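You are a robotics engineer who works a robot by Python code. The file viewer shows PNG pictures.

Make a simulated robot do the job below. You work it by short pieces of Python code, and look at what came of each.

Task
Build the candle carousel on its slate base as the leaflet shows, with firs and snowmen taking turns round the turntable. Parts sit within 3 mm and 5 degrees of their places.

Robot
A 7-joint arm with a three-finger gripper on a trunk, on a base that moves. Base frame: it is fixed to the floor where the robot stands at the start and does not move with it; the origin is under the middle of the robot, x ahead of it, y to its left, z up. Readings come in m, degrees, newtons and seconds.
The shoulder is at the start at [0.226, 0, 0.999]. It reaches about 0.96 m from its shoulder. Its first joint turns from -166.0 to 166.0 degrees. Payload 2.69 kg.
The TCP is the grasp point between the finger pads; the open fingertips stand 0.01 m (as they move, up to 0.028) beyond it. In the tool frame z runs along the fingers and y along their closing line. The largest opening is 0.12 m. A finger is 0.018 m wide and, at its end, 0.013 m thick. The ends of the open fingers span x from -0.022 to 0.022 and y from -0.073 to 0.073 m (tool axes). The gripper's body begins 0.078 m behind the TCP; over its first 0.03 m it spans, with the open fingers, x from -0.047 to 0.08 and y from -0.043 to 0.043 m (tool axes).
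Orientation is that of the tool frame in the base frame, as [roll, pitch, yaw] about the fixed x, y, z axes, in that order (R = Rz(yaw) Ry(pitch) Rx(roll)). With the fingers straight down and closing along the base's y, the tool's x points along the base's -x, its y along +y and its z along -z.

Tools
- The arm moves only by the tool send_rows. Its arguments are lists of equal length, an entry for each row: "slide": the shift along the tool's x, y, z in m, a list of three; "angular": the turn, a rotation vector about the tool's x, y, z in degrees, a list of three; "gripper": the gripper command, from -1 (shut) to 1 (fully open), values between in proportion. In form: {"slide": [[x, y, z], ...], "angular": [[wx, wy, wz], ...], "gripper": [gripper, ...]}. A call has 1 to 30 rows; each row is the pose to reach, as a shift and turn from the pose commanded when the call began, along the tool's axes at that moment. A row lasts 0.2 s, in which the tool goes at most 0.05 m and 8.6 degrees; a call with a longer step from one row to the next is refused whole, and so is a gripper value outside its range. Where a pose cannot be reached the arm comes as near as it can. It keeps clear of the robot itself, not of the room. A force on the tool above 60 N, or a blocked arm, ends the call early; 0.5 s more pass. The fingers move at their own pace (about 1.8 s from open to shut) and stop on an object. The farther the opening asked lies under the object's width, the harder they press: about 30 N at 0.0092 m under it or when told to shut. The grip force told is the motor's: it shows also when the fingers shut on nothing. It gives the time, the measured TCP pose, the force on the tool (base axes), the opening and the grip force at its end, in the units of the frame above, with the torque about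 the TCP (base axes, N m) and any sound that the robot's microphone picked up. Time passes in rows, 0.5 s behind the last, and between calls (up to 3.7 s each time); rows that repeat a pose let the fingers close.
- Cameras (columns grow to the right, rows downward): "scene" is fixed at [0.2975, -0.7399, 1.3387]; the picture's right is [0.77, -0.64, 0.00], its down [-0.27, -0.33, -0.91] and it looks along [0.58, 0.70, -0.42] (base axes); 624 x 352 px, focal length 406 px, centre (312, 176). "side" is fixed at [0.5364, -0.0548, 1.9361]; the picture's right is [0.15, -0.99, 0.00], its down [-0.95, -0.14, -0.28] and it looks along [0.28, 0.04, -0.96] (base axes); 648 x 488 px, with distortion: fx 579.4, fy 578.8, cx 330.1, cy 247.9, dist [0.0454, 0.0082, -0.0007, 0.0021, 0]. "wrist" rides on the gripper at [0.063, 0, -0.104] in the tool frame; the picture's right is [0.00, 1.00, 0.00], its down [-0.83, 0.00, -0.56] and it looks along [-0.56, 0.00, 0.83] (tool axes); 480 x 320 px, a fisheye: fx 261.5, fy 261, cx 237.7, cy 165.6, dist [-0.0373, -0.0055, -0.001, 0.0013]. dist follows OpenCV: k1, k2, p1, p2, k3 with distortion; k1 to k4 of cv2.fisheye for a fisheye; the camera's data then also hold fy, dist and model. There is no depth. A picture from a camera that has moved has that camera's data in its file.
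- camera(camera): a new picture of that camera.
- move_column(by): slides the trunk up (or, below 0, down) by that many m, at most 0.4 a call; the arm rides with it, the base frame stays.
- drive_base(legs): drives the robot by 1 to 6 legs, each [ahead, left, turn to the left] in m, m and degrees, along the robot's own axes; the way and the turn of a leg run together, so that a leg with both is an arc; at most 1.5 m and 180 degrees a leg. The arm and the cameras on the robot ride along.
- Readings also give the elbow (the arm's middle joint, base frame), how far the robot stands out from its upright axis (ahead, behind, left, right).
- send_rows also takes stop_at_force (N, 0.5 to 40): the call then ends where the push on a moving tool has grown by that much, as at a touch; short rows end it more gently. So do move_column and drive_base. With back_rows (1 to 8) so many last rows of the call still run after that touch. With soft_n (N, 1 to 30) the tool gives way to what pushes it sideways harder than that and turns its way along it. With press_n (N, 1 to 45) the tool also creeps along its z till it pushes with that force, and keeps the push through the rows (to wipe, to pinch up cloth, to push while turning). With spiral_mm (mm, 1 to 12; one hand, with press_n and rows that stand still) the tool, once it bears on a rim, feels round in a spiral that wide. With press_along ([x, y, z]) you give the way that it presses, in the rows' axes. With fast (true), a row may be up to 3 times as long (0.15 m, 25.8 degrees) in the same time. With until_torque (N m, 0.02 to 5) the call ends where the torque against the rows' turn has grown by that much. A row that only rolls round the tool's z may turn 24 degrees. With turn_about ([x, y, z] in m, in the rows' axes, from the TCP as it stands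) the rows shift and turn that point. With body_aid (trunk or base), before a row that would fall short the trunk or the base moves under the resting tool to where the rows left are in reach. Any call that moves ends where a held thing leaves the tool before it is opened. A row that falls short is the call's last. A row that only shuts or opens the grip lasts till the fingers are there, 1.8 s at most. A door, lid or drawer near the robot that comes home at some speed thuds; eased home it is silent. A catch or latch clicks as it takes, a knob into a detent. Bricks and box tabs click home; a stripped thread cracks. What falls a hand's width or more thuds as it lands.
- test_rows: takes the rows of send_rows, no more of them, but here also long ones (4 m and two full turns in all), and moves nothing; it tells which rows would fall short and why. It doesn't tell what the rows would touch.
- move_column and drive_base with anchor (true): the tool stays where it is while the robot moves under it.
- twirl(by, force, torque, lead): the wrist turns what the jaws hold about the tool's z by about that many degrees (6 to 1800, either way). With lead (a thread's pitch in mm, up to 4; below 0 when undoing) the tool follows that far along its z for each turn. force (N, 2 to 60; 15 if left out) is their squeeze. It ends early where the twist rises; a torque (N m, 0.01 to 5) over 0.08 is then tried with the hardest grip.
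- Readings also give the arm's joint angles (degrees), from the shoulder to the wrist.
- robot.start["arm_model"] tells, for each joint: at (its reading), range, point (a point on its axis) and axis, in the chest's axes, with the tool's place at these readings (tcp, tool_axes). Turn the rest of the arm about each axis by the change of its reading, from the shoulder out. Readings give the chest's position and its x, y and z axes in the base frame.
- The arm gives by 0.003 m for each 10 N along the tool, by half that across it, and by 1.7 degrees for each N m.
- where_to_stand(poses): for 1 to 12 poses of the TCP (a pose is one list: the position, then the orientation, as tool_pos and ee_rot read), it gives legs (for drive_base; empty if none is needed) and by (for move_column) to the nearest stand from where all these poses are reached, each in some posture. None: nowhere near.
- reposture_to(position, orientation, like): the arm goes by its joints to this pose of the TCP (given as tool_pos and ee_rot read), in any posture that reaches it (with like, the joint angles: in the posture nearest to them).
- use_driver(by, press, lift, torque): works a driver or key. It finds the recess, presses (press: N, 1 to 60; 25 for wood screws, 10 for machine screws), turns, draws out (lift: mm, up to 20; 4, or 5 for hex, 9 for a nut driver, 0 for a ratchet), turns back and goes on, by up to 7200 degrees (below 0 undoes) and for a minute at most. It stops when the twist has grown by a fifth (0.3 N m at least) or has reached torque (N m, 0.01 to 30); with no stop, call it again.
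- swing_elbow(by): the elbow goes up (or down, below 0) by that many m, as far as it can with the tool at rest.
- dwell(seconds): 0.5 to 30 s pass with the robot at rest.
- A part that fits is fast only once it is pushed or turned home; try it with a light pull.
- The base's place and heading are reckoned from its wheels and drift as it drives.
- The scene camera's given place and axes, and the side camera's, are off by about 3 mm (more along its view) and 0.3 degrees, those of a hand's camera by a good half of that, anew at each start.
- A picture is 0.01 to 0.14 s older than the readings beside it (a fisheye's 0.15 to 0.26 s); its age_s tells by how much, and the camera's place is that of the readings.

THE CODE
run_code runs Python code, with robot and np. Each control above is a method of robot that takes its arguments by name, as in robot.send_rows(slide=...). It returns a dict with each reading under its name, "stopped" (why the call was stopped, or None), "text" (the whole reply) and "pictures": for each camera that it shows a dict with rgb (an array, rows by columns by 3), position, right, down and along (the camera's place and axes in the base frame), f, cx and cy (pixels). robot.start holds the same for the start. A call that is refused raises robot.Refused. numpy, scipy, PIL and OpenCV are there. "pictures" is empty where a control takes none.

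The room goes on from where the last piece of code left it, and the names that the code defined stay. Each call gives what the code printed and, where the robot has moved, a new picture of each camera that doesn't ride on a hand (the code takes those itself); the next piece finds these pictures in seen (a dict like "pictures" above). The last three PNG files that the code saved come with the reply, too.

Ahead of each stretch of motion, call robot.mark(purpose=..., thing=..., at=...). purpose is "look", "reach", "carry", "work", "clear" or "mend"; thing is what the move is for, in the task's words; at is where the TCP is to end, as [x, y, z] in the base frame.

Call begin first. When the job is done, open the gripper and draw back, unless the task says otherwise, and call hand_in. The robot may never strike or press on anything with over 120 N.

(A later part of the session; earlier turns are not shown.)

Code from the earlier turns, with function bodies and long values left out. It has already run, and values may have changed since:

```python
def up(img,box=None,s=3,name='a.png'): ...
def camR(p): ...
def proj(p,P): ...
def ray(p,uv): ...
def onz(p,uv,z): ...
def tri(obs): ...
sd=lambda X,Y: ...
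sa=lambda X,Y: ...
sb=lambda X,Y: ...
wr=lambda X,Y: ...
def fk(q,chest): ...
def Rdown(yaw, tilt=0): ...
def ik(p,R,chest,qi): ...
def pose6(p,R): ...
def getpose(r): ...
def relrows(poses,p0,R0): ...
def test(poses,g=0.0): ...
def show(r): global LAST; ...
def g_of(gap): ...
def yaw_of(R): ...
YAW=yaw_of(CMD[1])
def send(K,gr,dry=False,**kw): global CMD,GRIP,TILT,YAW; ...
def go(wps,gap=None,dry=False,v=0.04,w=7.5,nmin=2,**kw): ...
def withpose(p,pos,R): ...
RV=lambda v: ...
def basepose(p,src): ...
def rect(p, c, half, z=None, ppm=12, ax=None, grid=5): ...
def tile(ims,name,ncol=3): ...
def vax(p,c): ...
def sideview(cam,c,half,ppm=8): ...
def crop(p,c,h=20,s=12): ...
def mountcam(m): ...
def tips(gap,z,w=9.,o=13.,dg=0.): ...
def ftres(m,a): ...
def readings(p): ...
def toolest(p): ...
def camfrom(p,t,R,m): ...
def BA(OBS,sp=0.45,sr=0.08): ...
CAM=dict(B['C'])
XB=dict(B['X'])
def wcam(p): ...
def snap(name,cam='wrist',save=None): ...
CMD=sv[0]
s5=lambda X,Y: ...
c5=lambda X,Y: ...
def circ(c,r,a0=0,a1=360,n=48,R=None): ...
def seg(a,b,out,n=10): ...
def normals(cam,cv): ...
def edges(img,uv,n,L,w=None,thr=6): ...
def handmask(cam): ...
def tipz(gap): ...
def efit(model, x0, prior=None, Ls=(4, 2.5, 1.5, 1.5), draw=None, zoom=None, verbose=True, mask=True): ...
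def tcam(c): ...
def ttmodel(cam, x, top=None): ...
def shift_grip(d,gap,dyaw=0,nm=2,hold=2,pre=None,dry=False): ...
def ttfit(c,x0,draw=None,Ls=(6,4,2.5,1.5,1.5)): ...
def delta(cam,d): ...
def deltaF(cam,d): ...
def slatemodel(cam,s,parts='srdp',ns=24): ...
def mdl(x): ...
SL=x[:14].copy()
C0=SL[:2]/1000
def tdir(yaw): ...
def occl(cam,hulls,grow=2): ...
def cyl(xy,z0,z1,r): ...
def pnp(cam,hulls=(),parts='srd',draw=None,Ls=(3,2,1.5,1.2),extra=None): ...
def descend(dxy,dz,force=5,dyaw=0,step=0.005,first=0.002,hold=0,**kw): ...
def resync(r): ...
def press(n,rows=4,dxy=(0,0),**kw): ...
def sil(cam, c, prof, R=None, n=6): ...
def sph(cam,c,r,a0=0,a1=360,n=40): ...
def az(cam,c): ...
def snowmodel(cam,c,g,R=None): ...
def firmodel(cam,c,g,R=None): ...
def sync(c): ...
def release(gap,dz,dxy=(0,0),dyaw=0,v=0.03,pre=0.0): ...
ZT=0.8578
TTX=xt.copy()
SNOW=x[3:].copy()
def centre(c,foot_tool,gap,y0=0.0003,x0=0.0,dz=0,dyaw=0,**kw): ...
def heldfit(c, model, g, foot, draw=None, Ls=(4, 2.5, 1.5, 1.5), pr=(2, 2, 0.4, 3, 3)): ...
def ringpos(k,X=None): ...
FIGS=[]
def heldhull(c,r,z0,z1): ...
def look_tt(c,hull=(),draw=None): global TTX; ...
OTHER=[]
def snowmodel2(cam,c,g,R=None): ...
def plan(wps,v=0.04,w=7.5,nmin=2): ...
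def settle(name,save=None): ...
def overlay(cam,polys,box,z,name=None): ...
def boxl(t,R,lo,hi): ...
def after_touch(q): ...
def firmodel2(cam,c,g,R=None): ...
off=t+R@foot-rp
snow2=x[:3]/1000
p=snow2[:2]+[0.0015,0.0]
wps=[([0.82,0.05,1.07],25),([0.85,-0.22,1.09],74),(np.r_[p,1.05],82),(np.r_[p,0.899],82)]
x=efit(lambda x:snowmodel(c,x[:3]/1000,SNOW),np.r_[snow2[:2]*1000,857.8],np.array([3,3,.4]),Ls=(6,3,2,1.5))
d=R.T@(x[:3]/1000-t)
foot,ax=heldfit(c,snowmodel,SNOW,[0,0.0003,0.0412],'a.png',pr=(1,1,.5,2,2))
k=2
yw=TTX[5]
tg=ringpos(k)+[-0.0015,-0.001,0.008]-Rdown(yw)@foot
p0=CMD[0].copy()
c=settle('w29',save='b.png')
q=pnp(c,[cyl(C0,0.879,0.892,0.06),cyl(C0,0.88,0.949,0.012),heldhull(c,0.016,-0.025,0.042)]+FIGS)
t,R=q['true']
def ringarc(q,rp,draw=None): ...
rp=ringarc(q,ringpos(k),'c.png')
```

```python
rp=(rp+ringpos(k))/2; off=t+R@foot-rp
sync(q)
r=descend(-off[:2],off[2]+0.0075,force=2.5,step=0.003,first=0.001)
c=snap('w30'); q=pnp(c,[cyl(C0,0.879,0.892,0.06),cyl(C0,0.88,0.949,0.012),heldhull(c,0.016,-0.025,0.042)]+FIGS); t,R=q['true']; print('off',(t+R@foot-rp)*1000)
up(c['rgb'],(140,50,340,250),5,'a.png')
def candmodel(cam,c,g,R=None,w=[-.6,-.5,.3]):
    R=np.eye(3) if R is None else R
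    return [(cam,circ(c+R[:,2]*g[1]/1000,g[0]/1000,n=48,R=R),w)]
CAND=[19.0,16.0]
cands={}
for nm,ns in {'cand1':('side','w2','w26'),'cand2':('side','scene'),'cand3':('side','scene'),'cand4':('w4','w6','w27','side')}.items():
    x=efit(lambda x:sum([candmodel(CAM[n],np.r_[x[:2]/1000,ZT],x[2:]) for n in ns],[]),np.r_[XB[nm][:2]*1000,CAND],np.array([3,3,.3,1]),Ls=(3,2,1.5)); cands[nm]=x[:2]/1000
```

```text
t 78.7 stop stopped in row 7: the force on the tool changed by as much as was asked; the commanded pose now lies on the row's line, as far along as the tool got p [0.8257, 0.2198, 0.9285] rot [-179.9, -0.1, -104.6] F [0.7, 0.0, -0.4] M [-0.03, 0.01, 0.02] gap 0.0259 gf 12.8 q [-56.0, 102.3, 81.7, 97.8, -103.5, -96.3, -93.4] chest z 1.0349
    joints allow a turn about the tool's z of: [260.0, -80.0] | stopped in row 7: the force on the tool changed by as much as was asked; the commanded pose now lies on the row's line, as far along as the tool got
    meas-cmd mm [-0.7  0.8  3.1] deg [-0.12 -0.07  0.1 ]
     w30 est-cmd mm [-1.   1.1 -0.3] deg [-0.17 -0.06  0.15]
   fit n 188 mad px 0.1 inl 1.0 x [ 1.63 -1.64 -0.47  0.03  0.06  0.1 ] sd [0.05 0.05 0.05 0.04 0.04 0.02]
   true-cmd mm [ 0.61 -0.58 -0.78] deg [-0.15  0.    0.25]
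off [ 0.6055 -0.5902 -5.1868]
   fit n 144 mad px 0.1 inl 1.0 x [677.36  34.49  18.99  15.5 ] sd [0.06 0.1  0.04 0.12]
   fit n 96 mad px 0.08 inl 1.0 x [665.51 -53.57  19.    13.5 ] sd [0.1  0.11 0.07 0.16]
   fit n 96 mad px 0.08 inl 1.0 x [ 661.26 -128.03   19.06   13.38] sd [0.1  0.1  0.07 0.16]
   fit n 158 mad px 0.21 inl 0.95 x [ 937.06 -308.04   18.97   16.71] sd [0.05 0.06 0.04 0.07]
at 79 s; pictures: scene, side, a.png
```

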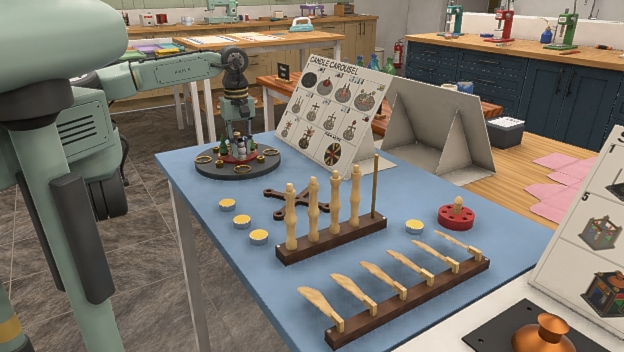

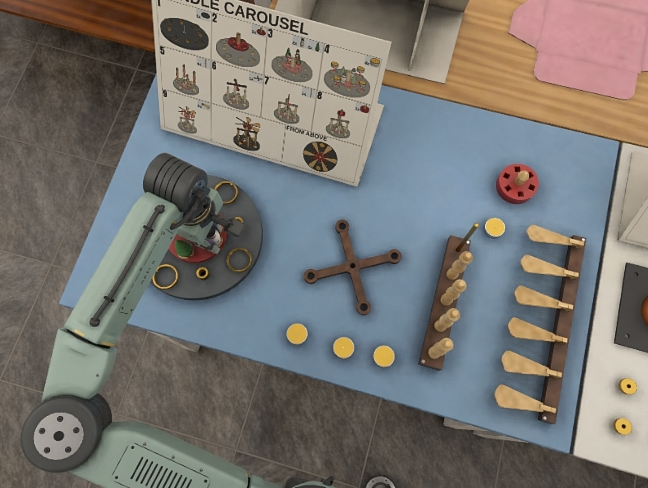

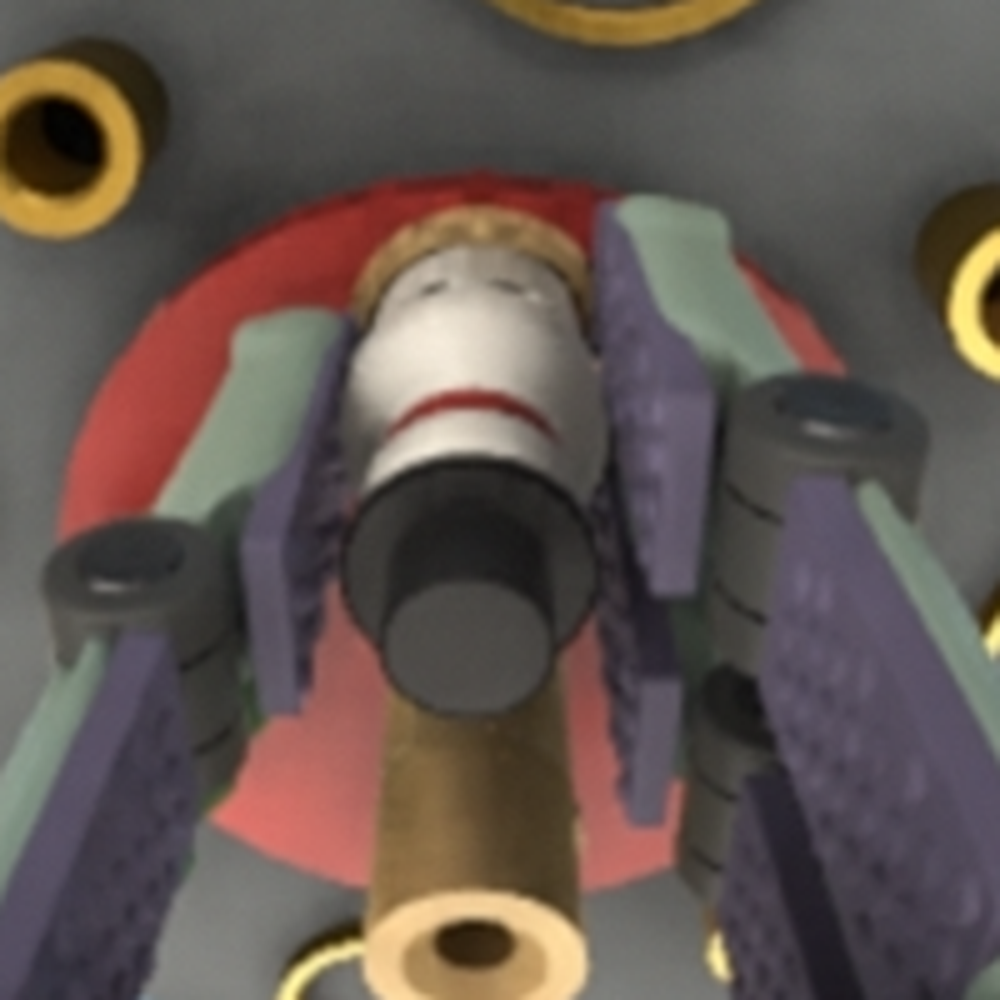

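```python
after_touch(q); FIGS.append(cyl(ringpos(2),0.886,0.951,0.015))
robot.mark(purpose='clear',thing='snowman',at=[0.826,0.219,0.997])
r=release(0.039,0.07)
c=snap('w31',save='a.png')
CAND=[19.0,16.0]
def reach_cand(nm,yaw,via,name,save=None):
    p=cands[nm]+[0.001,0.0005]
    robot.mark(purpose='reach',thing='candle',at=[round(p[0],3),round(p[1],3),0.894])
    wps=via+[(np.r_[p,0.935],yaw),(np.r_[p,0.8935],yaw)]
    tx=go(wps,gap=0.056,dry=True); print(tx)
    if 'every row' not in tx: return None,None
    go(wps,gap=0.056)
    c=settle(name,save=save)
    x=efit(lambda x:candmodel(c,x/1000,CAND),np.r_[cands[nm]*1000,857.8],np.array([3,3,.5]),Ls=(7,4,2,1.5))
    t,R=c['true']; d=R.T@(x/1000-t); print('foot in tool',d*1000); sync(c); return c,d
c,d=reach_cand('cand1',67,[([0.74,0.11,0.985],70)],'w32','b.png')
```

```text
t 80.7 stop None p [0.8262, 0.2181, 0.9991] rot [-179.9, -0.1, -104.8] F [0.6, 0.1, -0.1] M [0.01, -0.01, 0.0] gap 0.039 gf 0.0 q [-54.9, 107.2, 76.5, 92.9, -108.4, -101.9, -91.6] chest z 1.0353
    joints allow a turn about the tool's z of: [260.0, -80.0]
    meas-cmd mm [-0.8 -0.3  1.2] deg [-0.12 -0.07 -0.1 ]
     w31 est-cmd mm [-1.5  0.   0.9] deg [-0.12 -0.05 -0.05]
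every row is in reach
t 83.0 stop None p [0.6756, 0.0338, 0.8939] rot [180.0, 0.0, -113.0] F [0.4, 0.1, -0.4] M [-0.02, -0.02, 0.03] gap 0.0563 gf 0.1 q [-63.2, 103.6, 75.8, 140.2, -109.4, -88.5, -119.9] chest z 1.0347
    joints allow a turn about the tool's z of: [290.0, -60.0]
    meas-cmd mm [-2.8 -1.2  0.4] deg [0. 0. 0.]
    rest F [0.07, -0.12, -0.06] gap 0.0563
     w32 est-cmd mm [-2.8  0.2  0. ] deg [ 0.08 -0.05  0.07]
   fit n 48 mad px 0.1 inl 1.0 x [676.41  35.27 857.92] sd [0.05 0.08 0.16]
foot in tool [-0.3251 -0.6962 35.5931]
at 84 s; pictures: scene, side, a.png, b.png
```

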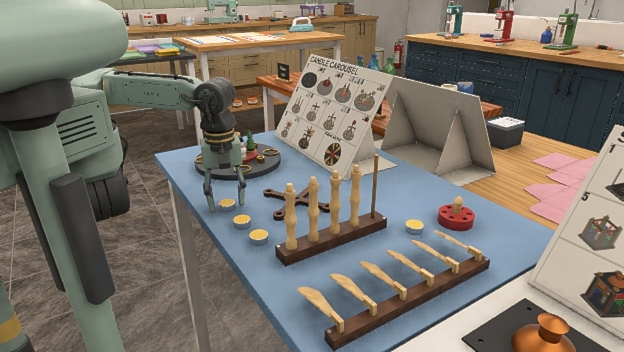

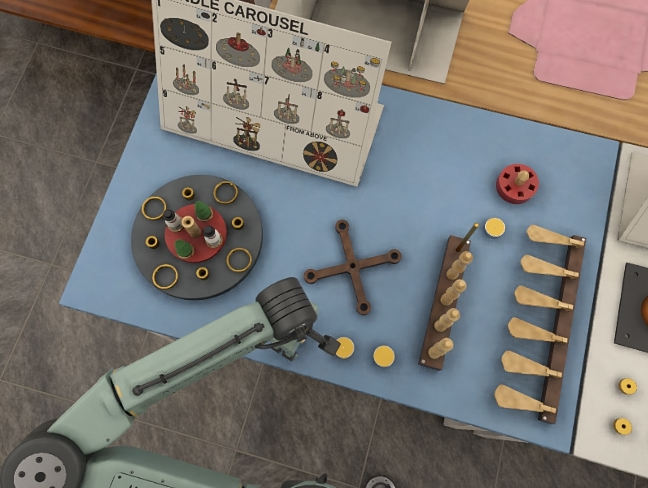

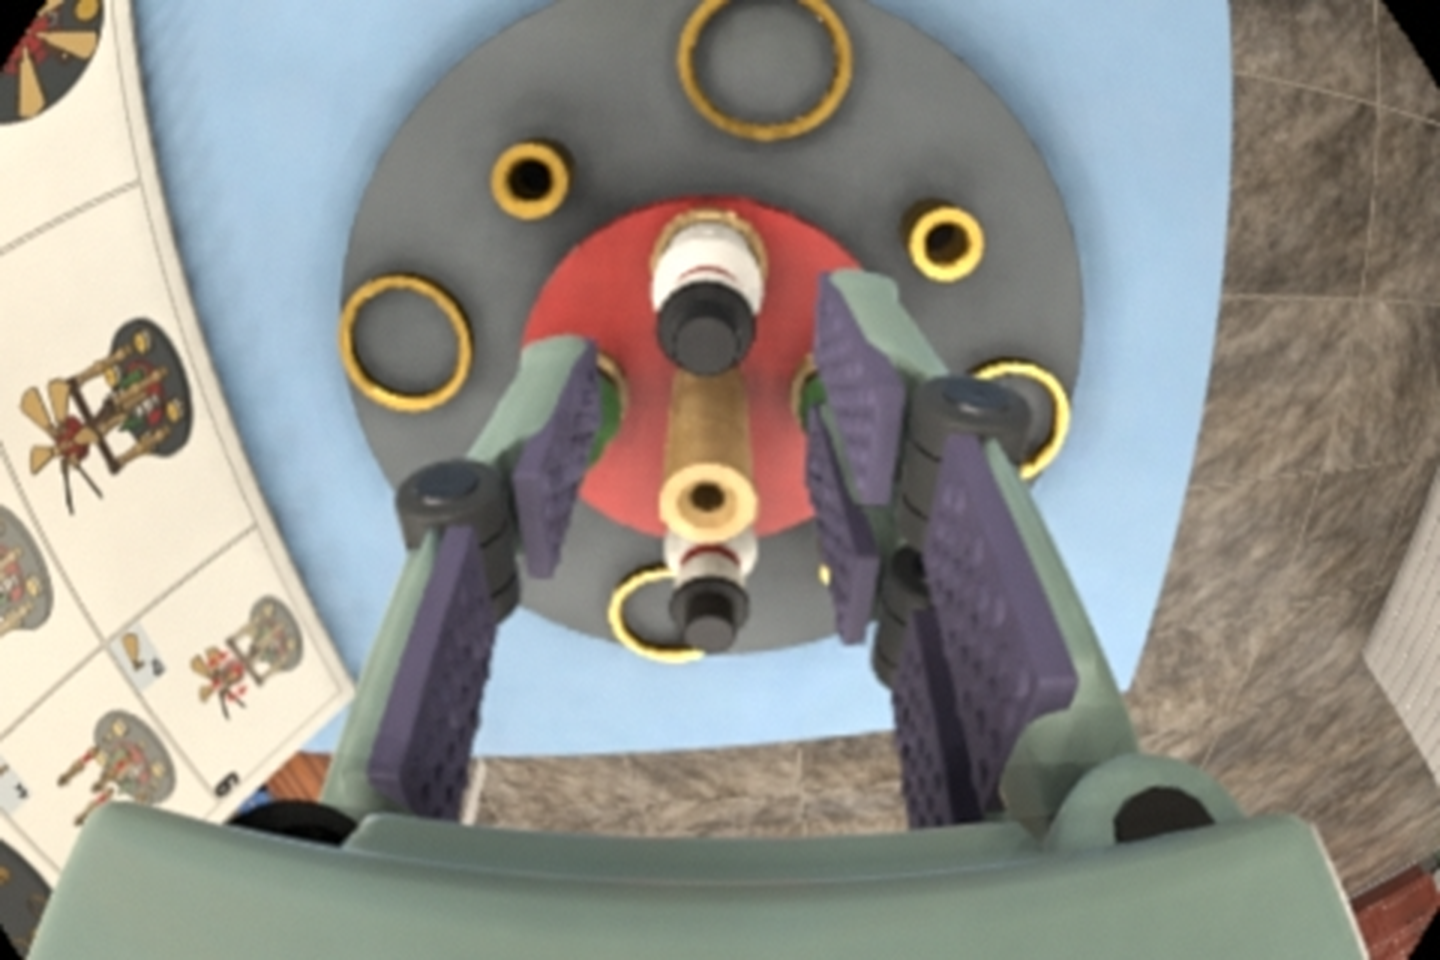

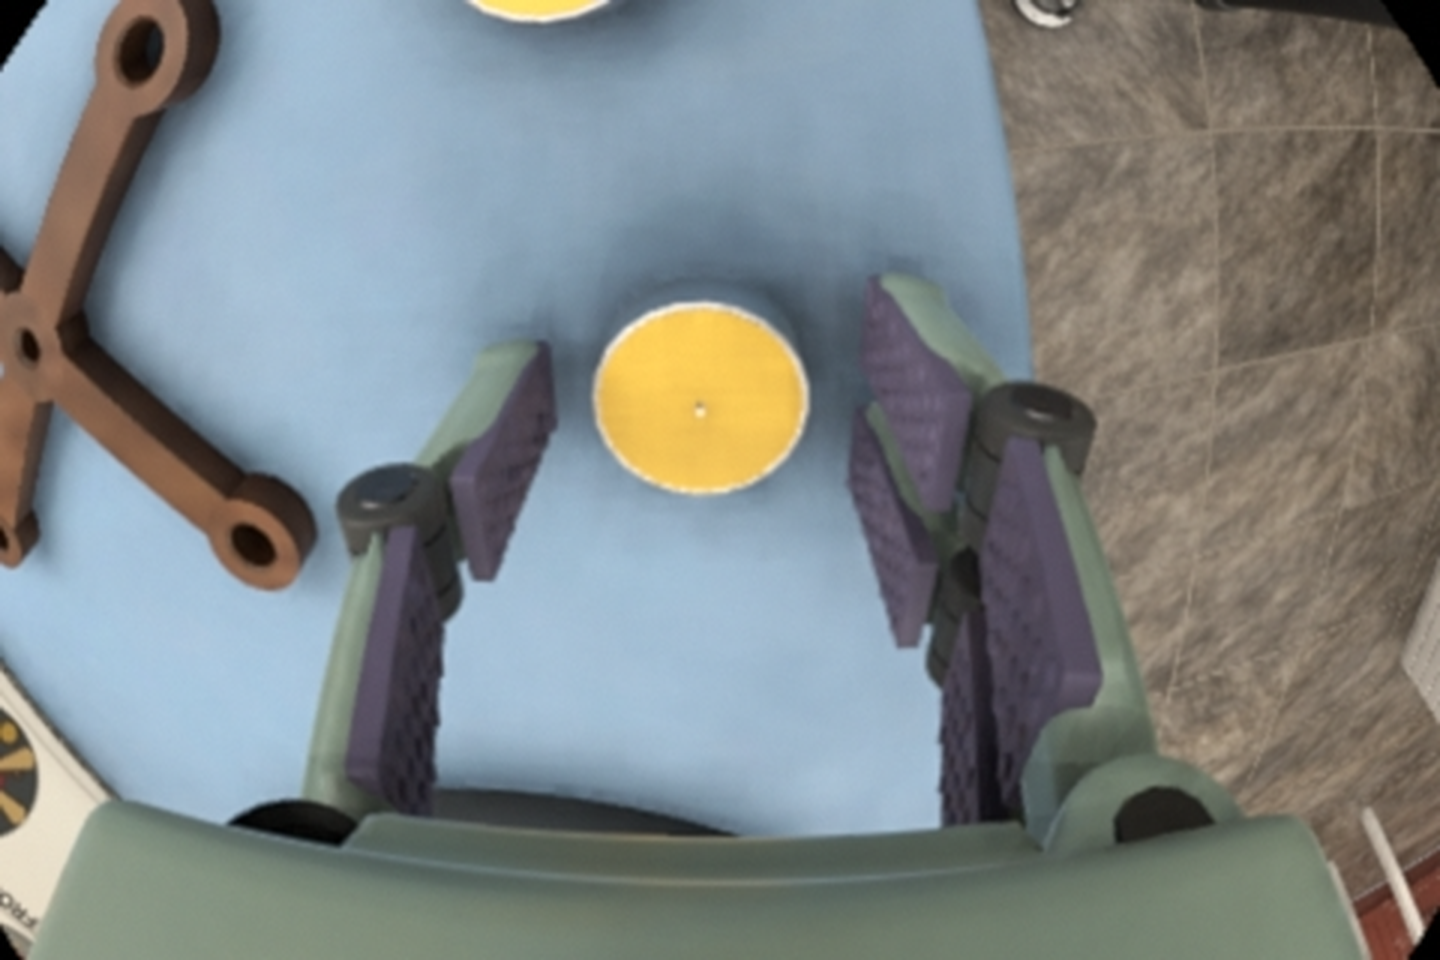

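```python
def cring(k): a=np.radians(SL[3]+45+90*k); return np.array([SL[0]+SL[8]*np.cos(a),SL[1]+SL[8]*np.sin(a),SL[9]])/1000
def sock(k): a=np.radians(SL[3]+90*k); return np.array([SL[0]+SL[4]*np.cos(a),SL[1]+SL[4]*np.sin(a),SL[5]])/1000
def scene_hulls(): return [cyl(C0,0.879,0.892,0.06),cyl(C0,0.88,0.949,0.012)]+FIGS+OTHER
def carry_cand(c,d,k,yaw,via,name,save=None):
    centre(c,d,0.031,nm=1 if np.hypot(d[0],d[1])<0.0015 else 2,y0=0.0002,dz=0.0356-d[2])
    c=snap(name+'g'); foot,ax=heldfit(c,candmodel,CAND,[0,0.0002,0.0356],None,pr=(1,1,.5,.5,.5))
    robot.mark(purpose='carry',thing='candle',at=list(np.round(cring(k)+[0,0,0.03],4)))
    tg=cring(k)+[-0.0015,0,0.008]-Rdown(yaw)@foot; p0=CMD[0].copy()
    go([(p0+[0,0,0.035],YAW)]+via+[(np.r_[tg[:2],0.975],yaw),(tg,yaw)])
    c=settle(name,save=save)
    q=pnp(c,scene_hulls()+[heldhull(c,0.02,0.019,0.036)]); t,R=q['true']
    f2,ax=heldfit(c,candmodel,CAND,foot,None,pr=(1,1,.3,.5,.5),Ls=(2,1.5))
    off=t+R@f2-cring(k); print('off',off*1000); return q,f2,off
q,foot,off=carry_cand(c,d,0,67,[([0.74,0.15,1.0],67),([0.84,0.29,1.01],67)],'w33','a.png')
```

```text
t 84.6 stop None p [0.677, 0.0358, 0.8938] rot [180.0, 0.0, -113.0] F [-0.1, -0.6, -0.1] M [-0.01, 0.03, 0.02] gap 0.0373 gf 14.8 q [-63.1, 103.6, 75.9, 139.9, -109.4, -88.5, -119.8] chest z 1.0347
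    mean force: [0.43, 0.61, -0.04] | joints allow a turn about the tool's z of: [290.0, -60.0]
    meas-cmd mm [0.4 0.7 0.3] deg [0. 0. 0.]
     w33g est-cmd mm [0.5 1.4 0.6] deg [ 0.09 -0.03  0.06]
   fit n 34 mad px 0.08 inl 1.0 x [ 0.31  0.31 35.63  0.1  -0.03] sd [0.22 0.1  0.29 0.35 0.36]
t 88.0 stop None p [0.8753, 0.3486, 0.9248] rot [180.0, 0.0, -113.0] F [0.4, 0.0, -0.7] M [-0.01, 0.01, 0.0] gap 0.0373 gf 15.5 q [-47.6, 99.1, 82.9, 67.4, -95.7, -99.9, -62.3] chest z 1.0336
    joints allow a turn about the tool's z of: [230.0, -110.0]
    meas-cmd mm [1.5 0.6 0. ] deg [0. 0. 0.]
    rest F [-0.2, 0.18, -0.06] gap 0.0373
     w33 est-cmd mm [ 1.9  1.1 -0.5] deg [ 0.04 -0.04  0.11]
   fit n 124 mad px 0.15 inl 1.0 x [ 1.71 -0.96 -0.14  0.07  0.02  0.04] sd [0.07 0.06 0.08 0.06 0.05 0.03]
   true-cmd mm [ 3.57  0.19 -0.63] deg [ 0.11 -0.02  0.14]
   fit n 34 mad px 0.12 inl 1.0 x [ 0.27  0.29 35.7  -0.01  0.  ] sd [0.18 0.1  0.23 0.35 0.32]
off [2.1242 0.2869 7.3029]
at 89 s; pictures: scene, side, a.png
```

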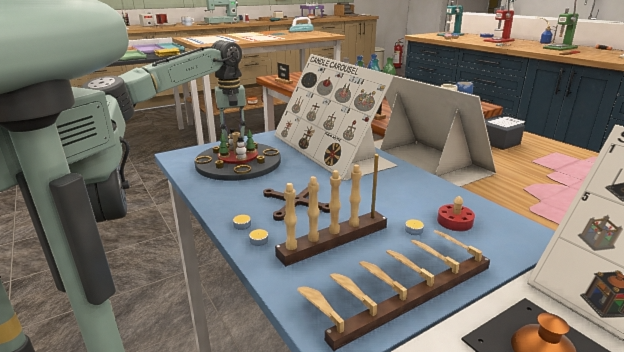

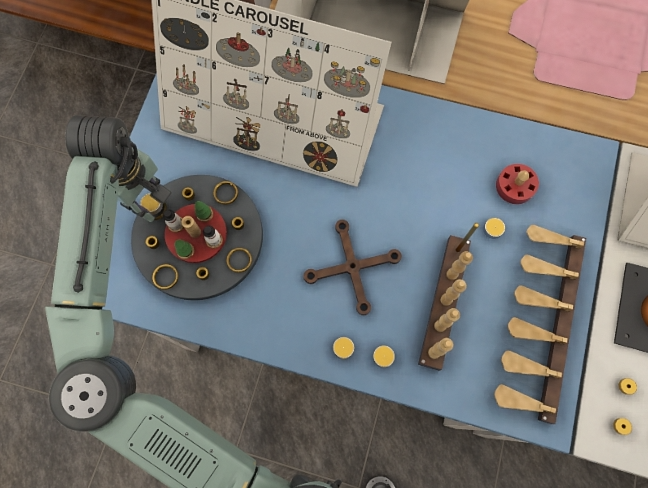

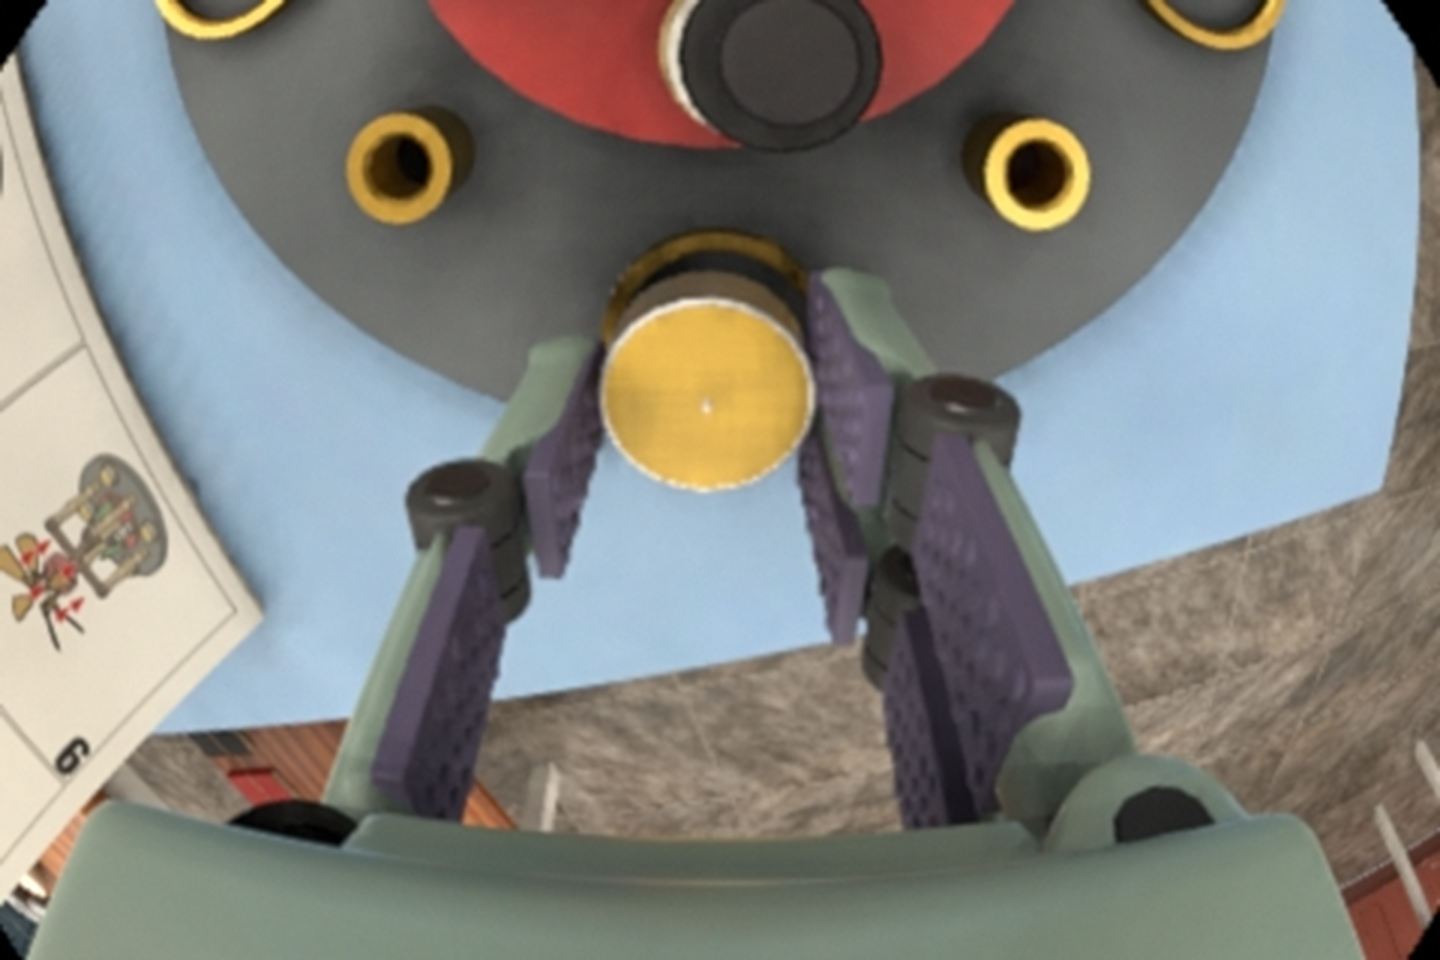

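```python
def set_cand(q,foot,off,k,name,save=None):
    sync(q); descend(-off[:2],off[2]+0.009,force=2.5,step=0.003,first=0.001)
    c=snap(name); q=pnp(c,scene_hulls()+[heldhull(c,0.02,0.019,0.036)]); t,R=q['true']
    f2,ax=heldfit(c,candmodel,CAND,foot,None,pr=(1,1,.5,.5,.5),Ls=(2,1.5)); o=t+R@f2-cring(k); print('off',o*1000)
    if save: up(c['rgb'],(140,30,340,230),4,save)
    ok=o[2]<-0.0045 and np.hypot(*o[:2])<0.0015
    if ok:
        after_touch(q); OTHER.append(cyl(cring(k),0.875,0.892,0.02))
        robot.mark(purpose='clear',thing='candle',at=list(np.round(CMD[0]+[0,0,0.06],3)))
    return ok
if set_cand(q,foot,off,0,'w34','a.png'):
    release(0.054,0.075); snap('w35',save='b.png')
    c,d=reach_cand('cand2',-23,[([0.80,0.27,1.012],45),([0.70,0.05,0.99],-5)],'w36','c.png')
```

```text
t 90.2 stop stopped in row 6: the force on the tool changed by as much as was asked; the commanded pose now lies on the row's line, as far along as the tool got p [0.8735, 0.3461, 0.9174] rot [180.0, 0.0, -113.0] F [-0.7, -0.1, -0.3] M [-0.02, 0.02, 0.01] gap 0.0373 gf 14.4 q [-48.6, 98.8, 83.8, 69.2, -96.0, -98.8, -63.0] chest z 1.034
    joints allow a turn about the tool's z of: [230.0, -110.0] | stopped in row 6: the force on the tool changed by as much as was asked; the commanded pose now lies on the row's line, as far along as the tool got
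    meas-cmd mm [-1.7 -1.8  9.5] deg [0. 0. 0.]
     w34 est-cmd mm [-2.2 -0.3 -0.7] deg [ 0.02 -0.04  0.05]
   fit n 111 mad px 0.16 inl 1.0 x [ 1.02 -0.74 -1.39  0.08  0.03  0.08] sd [0.06 0.05 0.07 0.06 0.05 0.03]
   true-cmd mm [-1.21 -1.06 -2.11] deg [ 0.09 -0.01  0.13]
   fit n 34 mad px 0.08 inl 1.0 x [ 0.12  0.29 36.02 -0.02  0.63] sd [0.22 0.1  0.29 0.34 0.35]
off [-1.1566 -0.9389 -1.8949]
at 90 s; pictures: scene, side, a.png
```

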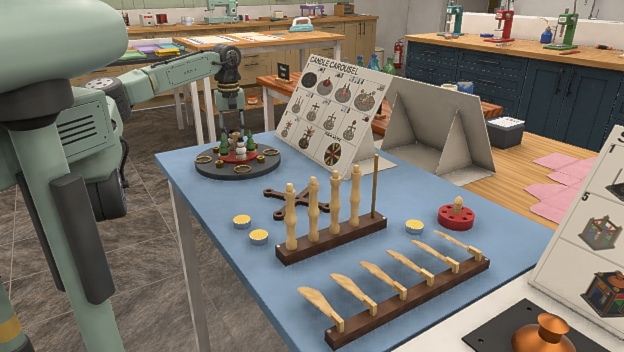

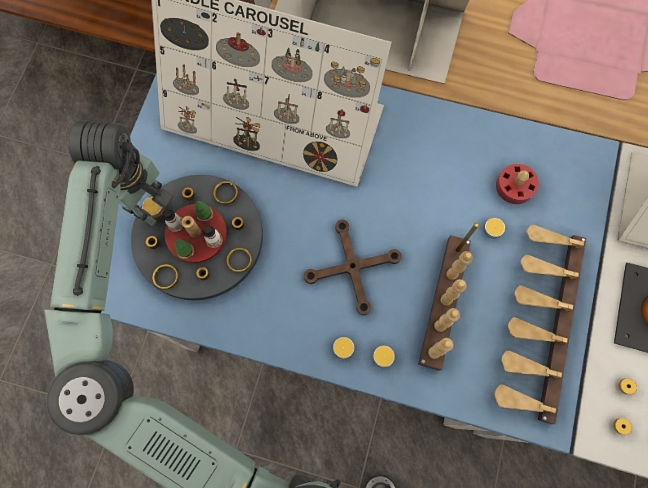

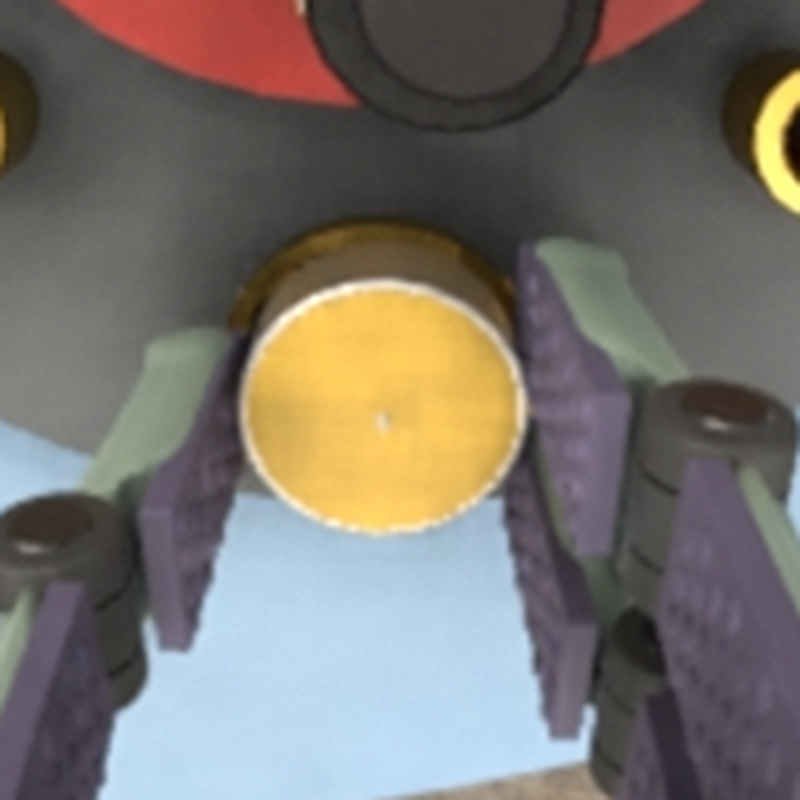

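```python
c=CAM['w34']; q=pnp(c,scene_hulls()+[heldhull(c,0.02,0.019,0.036)]); t,R=q['true']
off=t+R@foot-cring(0); print(off*1000)
def set_cand(q,foot,off,k,name,save=None,force=5):
    sync(q); descend(-off[:2],off[2]+0.0095,force=force,step=0.0025,first=0.0003)
    c=snap(name); q=pnp(c,scene_hulls()+[heldhull(c,0.02,0.019,0.036)]); t,R=q['true']
    f2,ax=heldfit(c,candmodel,CAND,foot,None,pr=(1,1,.5,.5,.5),Ls=(2,1.5)); o=t+R@f2-cring(k); print('off',o*1000)
    if save: up(c['rgb'],(140,30,340,230),4,save)
    ok=o[2]<-0.0045 and np.hypot(*o[:2])<0.0015
    if ok:
        after_touch(q); OTHER.append(cyl(cring(k),0.875,0.892,0.02))
        robot.mark(purpose='clear',thing='candle',at=list(np.round(CMD[0]+[0,0,0.06],3)))
    return ok,q,o
ok,q,off=set_cand(q,foot,off,0,'w34b','a.png')
if ok:
    release(0.054,0.075); snap('w35',save='b.png')
    c,d=reach_cand('cand2',-23,[([0.80,0.27,1.012],45),([0.70,0.05,0.99],-5)],'w36','c.png')
```

```text
fit n 111 mad px 0.16 inl 1.0 x [ 1.02 -0.74 -1.39  0.08  0.03  0.08] sd [0.06 0.05 0.07 0.06 0.05 0.03]
   true-cmd mm [-1.21 -1.06 -2.11] deg [ 0.09 -0.01  0.13]
[-1.2194 -1.0767 -1.5681]
t 92.0 stop stopped in row 5: the force on the tool changed by as much as was asked; the commanded pose now lies on the row's line, as far along as the tool got p [0.8745, 0.3476, 0.9118] rot [180.0, 0.0, -113.0] F [0.1, 0.1, 0.4] M [0.02, -0.01, -0.01] gap 0.0373 gf 15.0 q [-48.4, 98.3, 83.8, 68.8, -95.5, -98.7, -62.8] chest z 1.034
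    joints allow a turn about the tool's z of: [230.0, -110.0] | stopped in row 5: the force on the tool changed by as much as was asked; the commanded pose now lies on the row's line, as far along as the tool got
    meas-cmd mm [-0.8 -0.3  4.4] deg [0. 0. 0.]
     w34b est-cmd mm [-0.9  0.6  0.4] deg [ 0.03 -0.01  0.1 ]
   fit n 110 mad px 0.13 inl 0.99 x [ 0.69 -0.47 -0.63  0.05  0.05  0.05] sd [0.06 0.05 0.07 0.06 0.05 0.03]
   true-cmd mm [-0.2   0.13 -0.2 ] deg [0.08 0.04 0.15]
   fit n 34 mad px 0.09 inl 1.0 x [ 0.11  0.31 36.03  0.02  0.63] sd [0.22 0.1  0.29 0.34 0.35]
off [-0.1803  0.2803 -5.5969]
t 94.2 stop None p [0.8733, 0.3477, 0.9872] rot [180.0, 0.0, -113.0] F [0.2, 0.0, 0.0] M [-0.01, 0.03, 0.02] gap 0.0541 gf 0.2 q [-46.0, 103.9, 80.5, 62.7, -98.2, -104.5, -60.4] chest z 1.0358
    joints allow a turn about the tool's z of: [230.0, -110.0]
    meas-cmd mm [-1.8 -0.3  1. ] deg [0. 0. 0.]
     w35 est-cmd mm [-1.2  1.   1.5] deg [ 0.02 -0.04  0.11]
every row is in reach
t 97.9 stop None p [0.6654, -0.0509, 0.893] rot [-179.8, 0.1, 157.0] F [0.0, 0.7, -0.1] M [0.01, -0.02, 0.02] gap 0.0561 gf 0.0 q [-48.3, 102.7, 73.8, 143.7, -110.5, -89.0, -48.5] chest z 1.0323
    joints allow a turn about the tool's z of: [220.0, -130.0]
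    meas-cmd mm [-1.1  2.2 -0.5] deg [-0.22 -0.01 -0.  ]
    rest F [-0.02, -0.11, -0.34] gap 0.0561
     w36 est-cmd mm [-0.8  2.2  0.1] deg [-0.23 -0.02  0.07]
   fit n 48 mad px 0.11 inl 1.0 x [665.46 -53.16 858.08] sd [0.08 0.05 0.16]
foot in tool [-0.6145 -2.0435 35.4844]
at 98 s; pictures: scene, side, a.png, b.png, c.png
```

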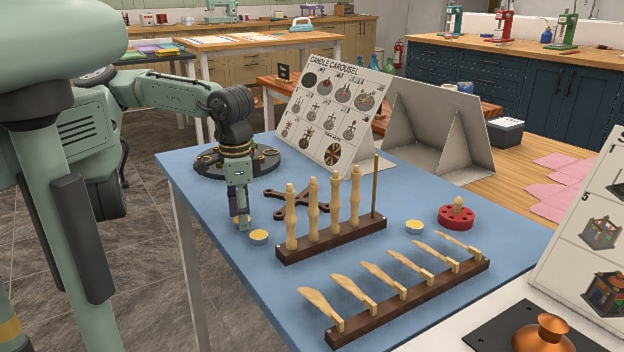

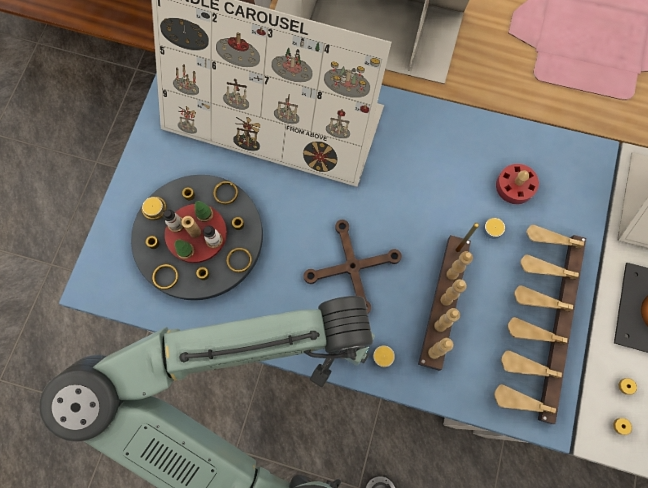

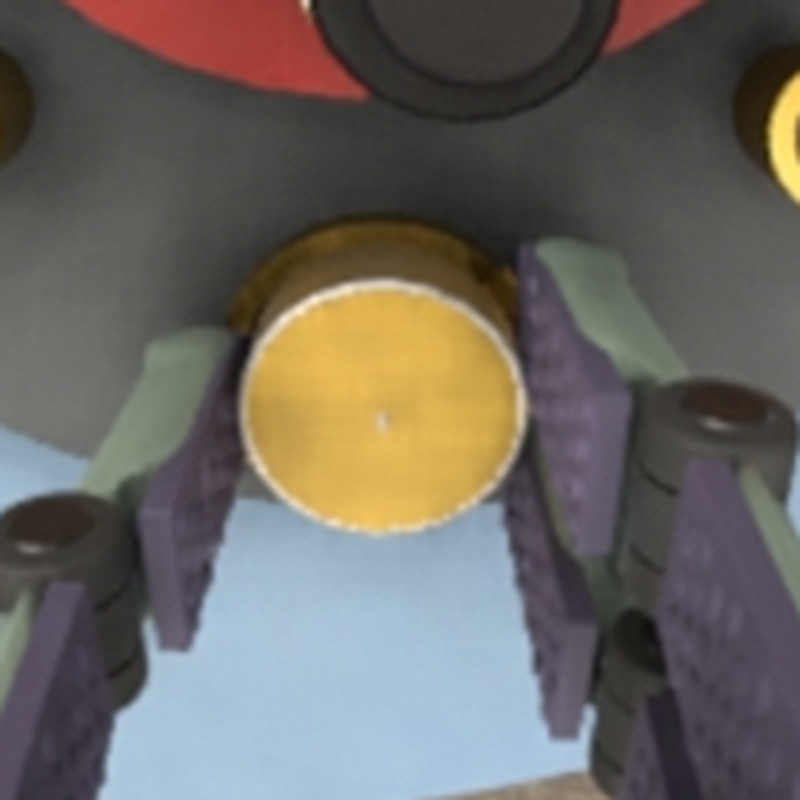

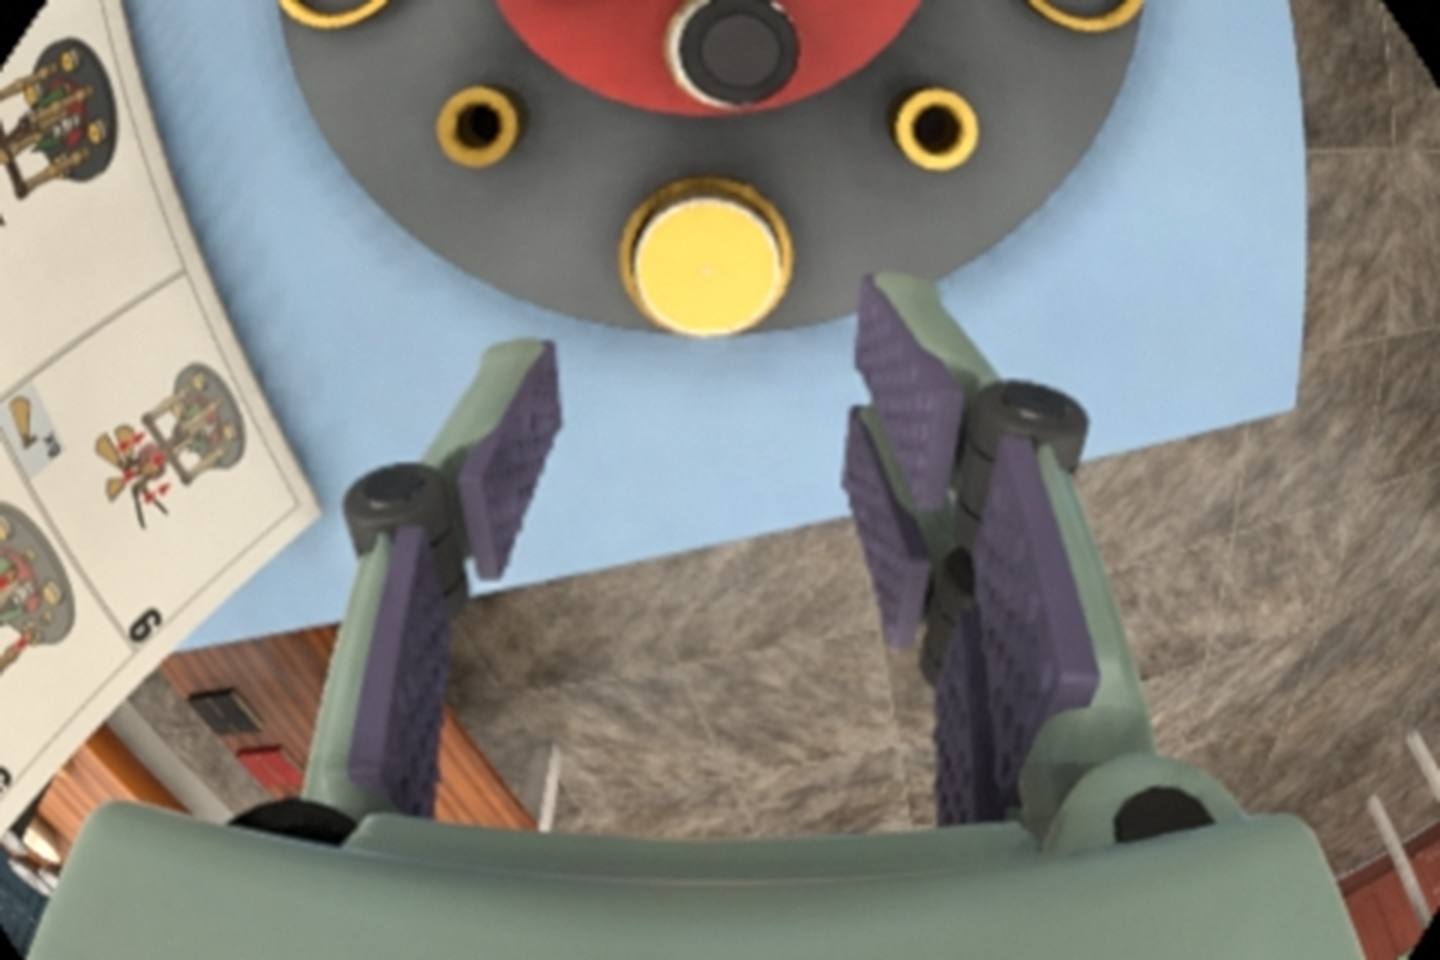

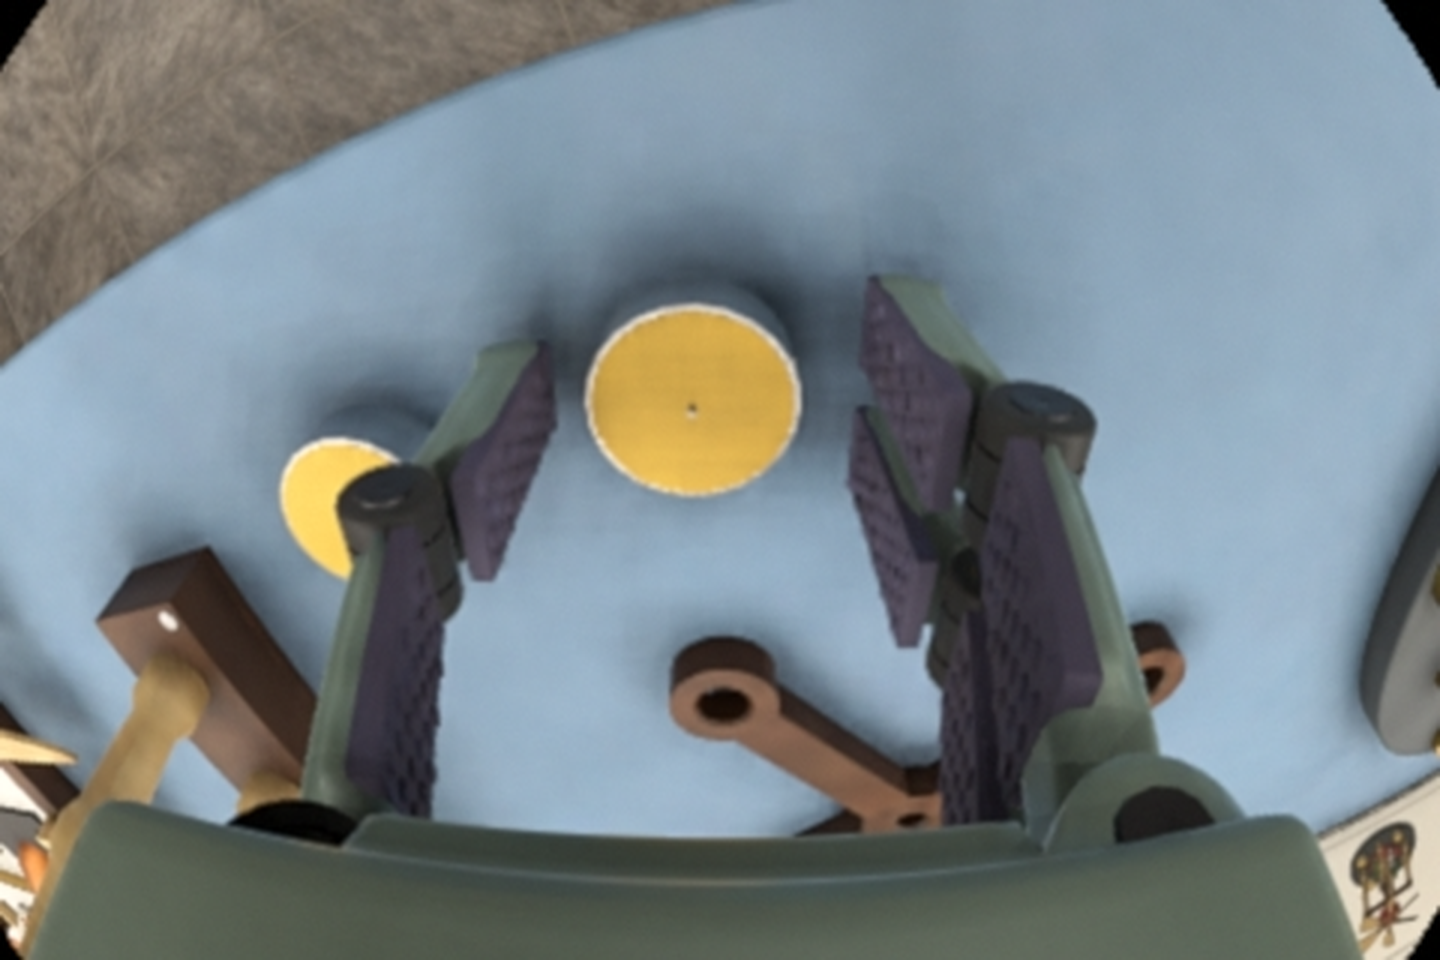

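```python
def carry_cand(c,d,k,yaw,via,name,save=None,bias=(0.0015,0)):
    centre(c,d,0.031,nm=1 if np.hypot(d[0],d[1])<0.0015 else 2,y0=0.0002,dz=0.0356-d[2])
    c=snap(name+'g'); foot,ax=heldfit(c,candmodel,CAND,[0,0.0002,0.0356],None,pr=(1,1,.5,.5,.5))
    robot.mark(purpose='carry',thing='candle',at=list(np.round(cring(k)+[0,0,0.03],4)))
    tg=cring(k)+[-bias[0],-bias[1],0.004]-Rdown(yaw)@foot; p0=CMD[0].copy()
    go([(p0+[0,0,0.035],YAW)]+via+[(np.r_[tg[:2],0.96],yaw),(tg,yaw)])
    c=settle(name,save=save)
    q=pnp(c,scene_hulls()+[heldhull(c,0.02,0.019,0.036)]); t,R=q['true']
    f2,ax=heldfit(c,candmodel,CAND,foot,None,pr=(1,1,.3,.5,.5),Ls=(2,1.5))
    off=t+R@f2-cring(k); print('off',off*1000); return q,f2,off
q,foot,off=carry_cand(c,d,3,-23,[([0.80,0.05,0.965],-23),([0.905,0.17,0.972],-23)],'w37','a.png',bias=(0.001,-0.001))
if np.hypot(*off[:2])<0.005: ok,q,off=set_cand(q,foot,off,3,'w38','b.png',force=6)
```

```text
t 99.8 stop None p [0.6659, -0.0531, 0.8928] rot [-179.9, 0.2, 157.1] F [0.9, -0.4, 0.6] M [0.0, 0.02, 0.0] gap 0.0369 gf 14.7 q [-47.9, 102.8, 73.7, 143.7, -110.6, -88.9, -49.0] chest z 1.0323
    mean force: [0.11, 0.01, 0.22] | joints allow a turn about the tool's z of: [220.0, -130.0]
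    meas-cmd mm [ 0.5  0.1 -0.9] deg [-0.17 -0.15  0.1 ]
     w37g est-cmd mm [ 0.3  0.3 -0.4] deg [-0.15 -0.07  0.15]
   fit n 32 mad px 0.12 inl 1.0 x [-0.23  0.2  35.69 -0.63  0.27] sd [0.23 0.11 0.31 0.35 0.36]
t 103.1 stop None p [0.9268, 0.2173, 0.9208] rot [-179.9, 0.1, 157.1] F [-0.2, -0.7, -1.5] M [0.04, -0.02, -0.02] gap 0.0369 gf 14.8 q [-39.2, 98.5, 82.4, 76.2, -96.7, -99.4, 10.3] chest z 1.036
    joints allow a turn about the tool's z of: [160.0, -180.0]
    meas-cmd mm [ 0.7 -1.4 -0.1] deg [-0.13 -0.05  0.1 ]
    rest F [0.2, 0.05, 0.04] gap 0.0369
     w37 est-cmd mm [ 1.  -1.3 -0.1] deg [-0.18 -0.07  0.22]
   fit n 102 mad px 0.12 inl 1.0 x [ 0.39  0.28 -0.46  0.05 -0.05 -0.01] sd [0.06 0.07 0.08 0.05 0.06 0.03]
   true-cmd mm [ 1.35 -1.05 -0.52] deg [-0.13 -0.12  0.21]
   fit n 32 mad px 0.11 inl 1.0 x [-0.27  0.26 35.57 -0.58  0.09] sd [0.18 0.11 0.24 0.36 0.32]
off [ 0.4899 -0.0891  3.5975]
t 105.8 stop stopped in row 7: the force on the tool changed by as much as was asked; the commanded pose now lies on the row's line, as far along as the tool got p [0.9261, 0.2182, 0.912] rot [-179.9, 0.2, 157.1] F [0.6, 0.3, 1.0] M [0.02, -0.01, -0.04] gap 0.0369 gf 14.5 q [-39.5, 97.6, 82.5, 76.9, -96.0, -98.9, 10.1] chest z 1.0359
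    joints allow a turn about the tool's z of: [160.0, -180.0] | stopped in row 7: the force on the tool changed by as much as was asked; the commanded pose now lies on the row's line, as far along as the tool got
    meas-cmd mm [-0.9  0.5  4.8] deg [-0.17 -0.15  0.1 ]
     w38 est-cmd mm [-0.8  0.6  0.1] deg [-0.21 -0.05  0.17]
   fit n 90 mad px 0.17 inl 1.0 x [ 0.36 -0.34 -0.53  0.07 -0.05  0.03] sd [0.05 0.06 0.07 0.05 0.06 0.03]
   true-cmd mm [-0.45  0.25 -0.4 ] deg [-0.14 -0.11  0.2 ]
   fit n 32 mad px 0.11 inl 1.0 x [-0.14  0.29 35.34 -0.49  0.18] sd [0.22 0.11 0.3  0.35 0.36]
off [-0.5696  0.3232 -4.9064]
at 106 s; pictures: scene, side, a.png, b.png
```

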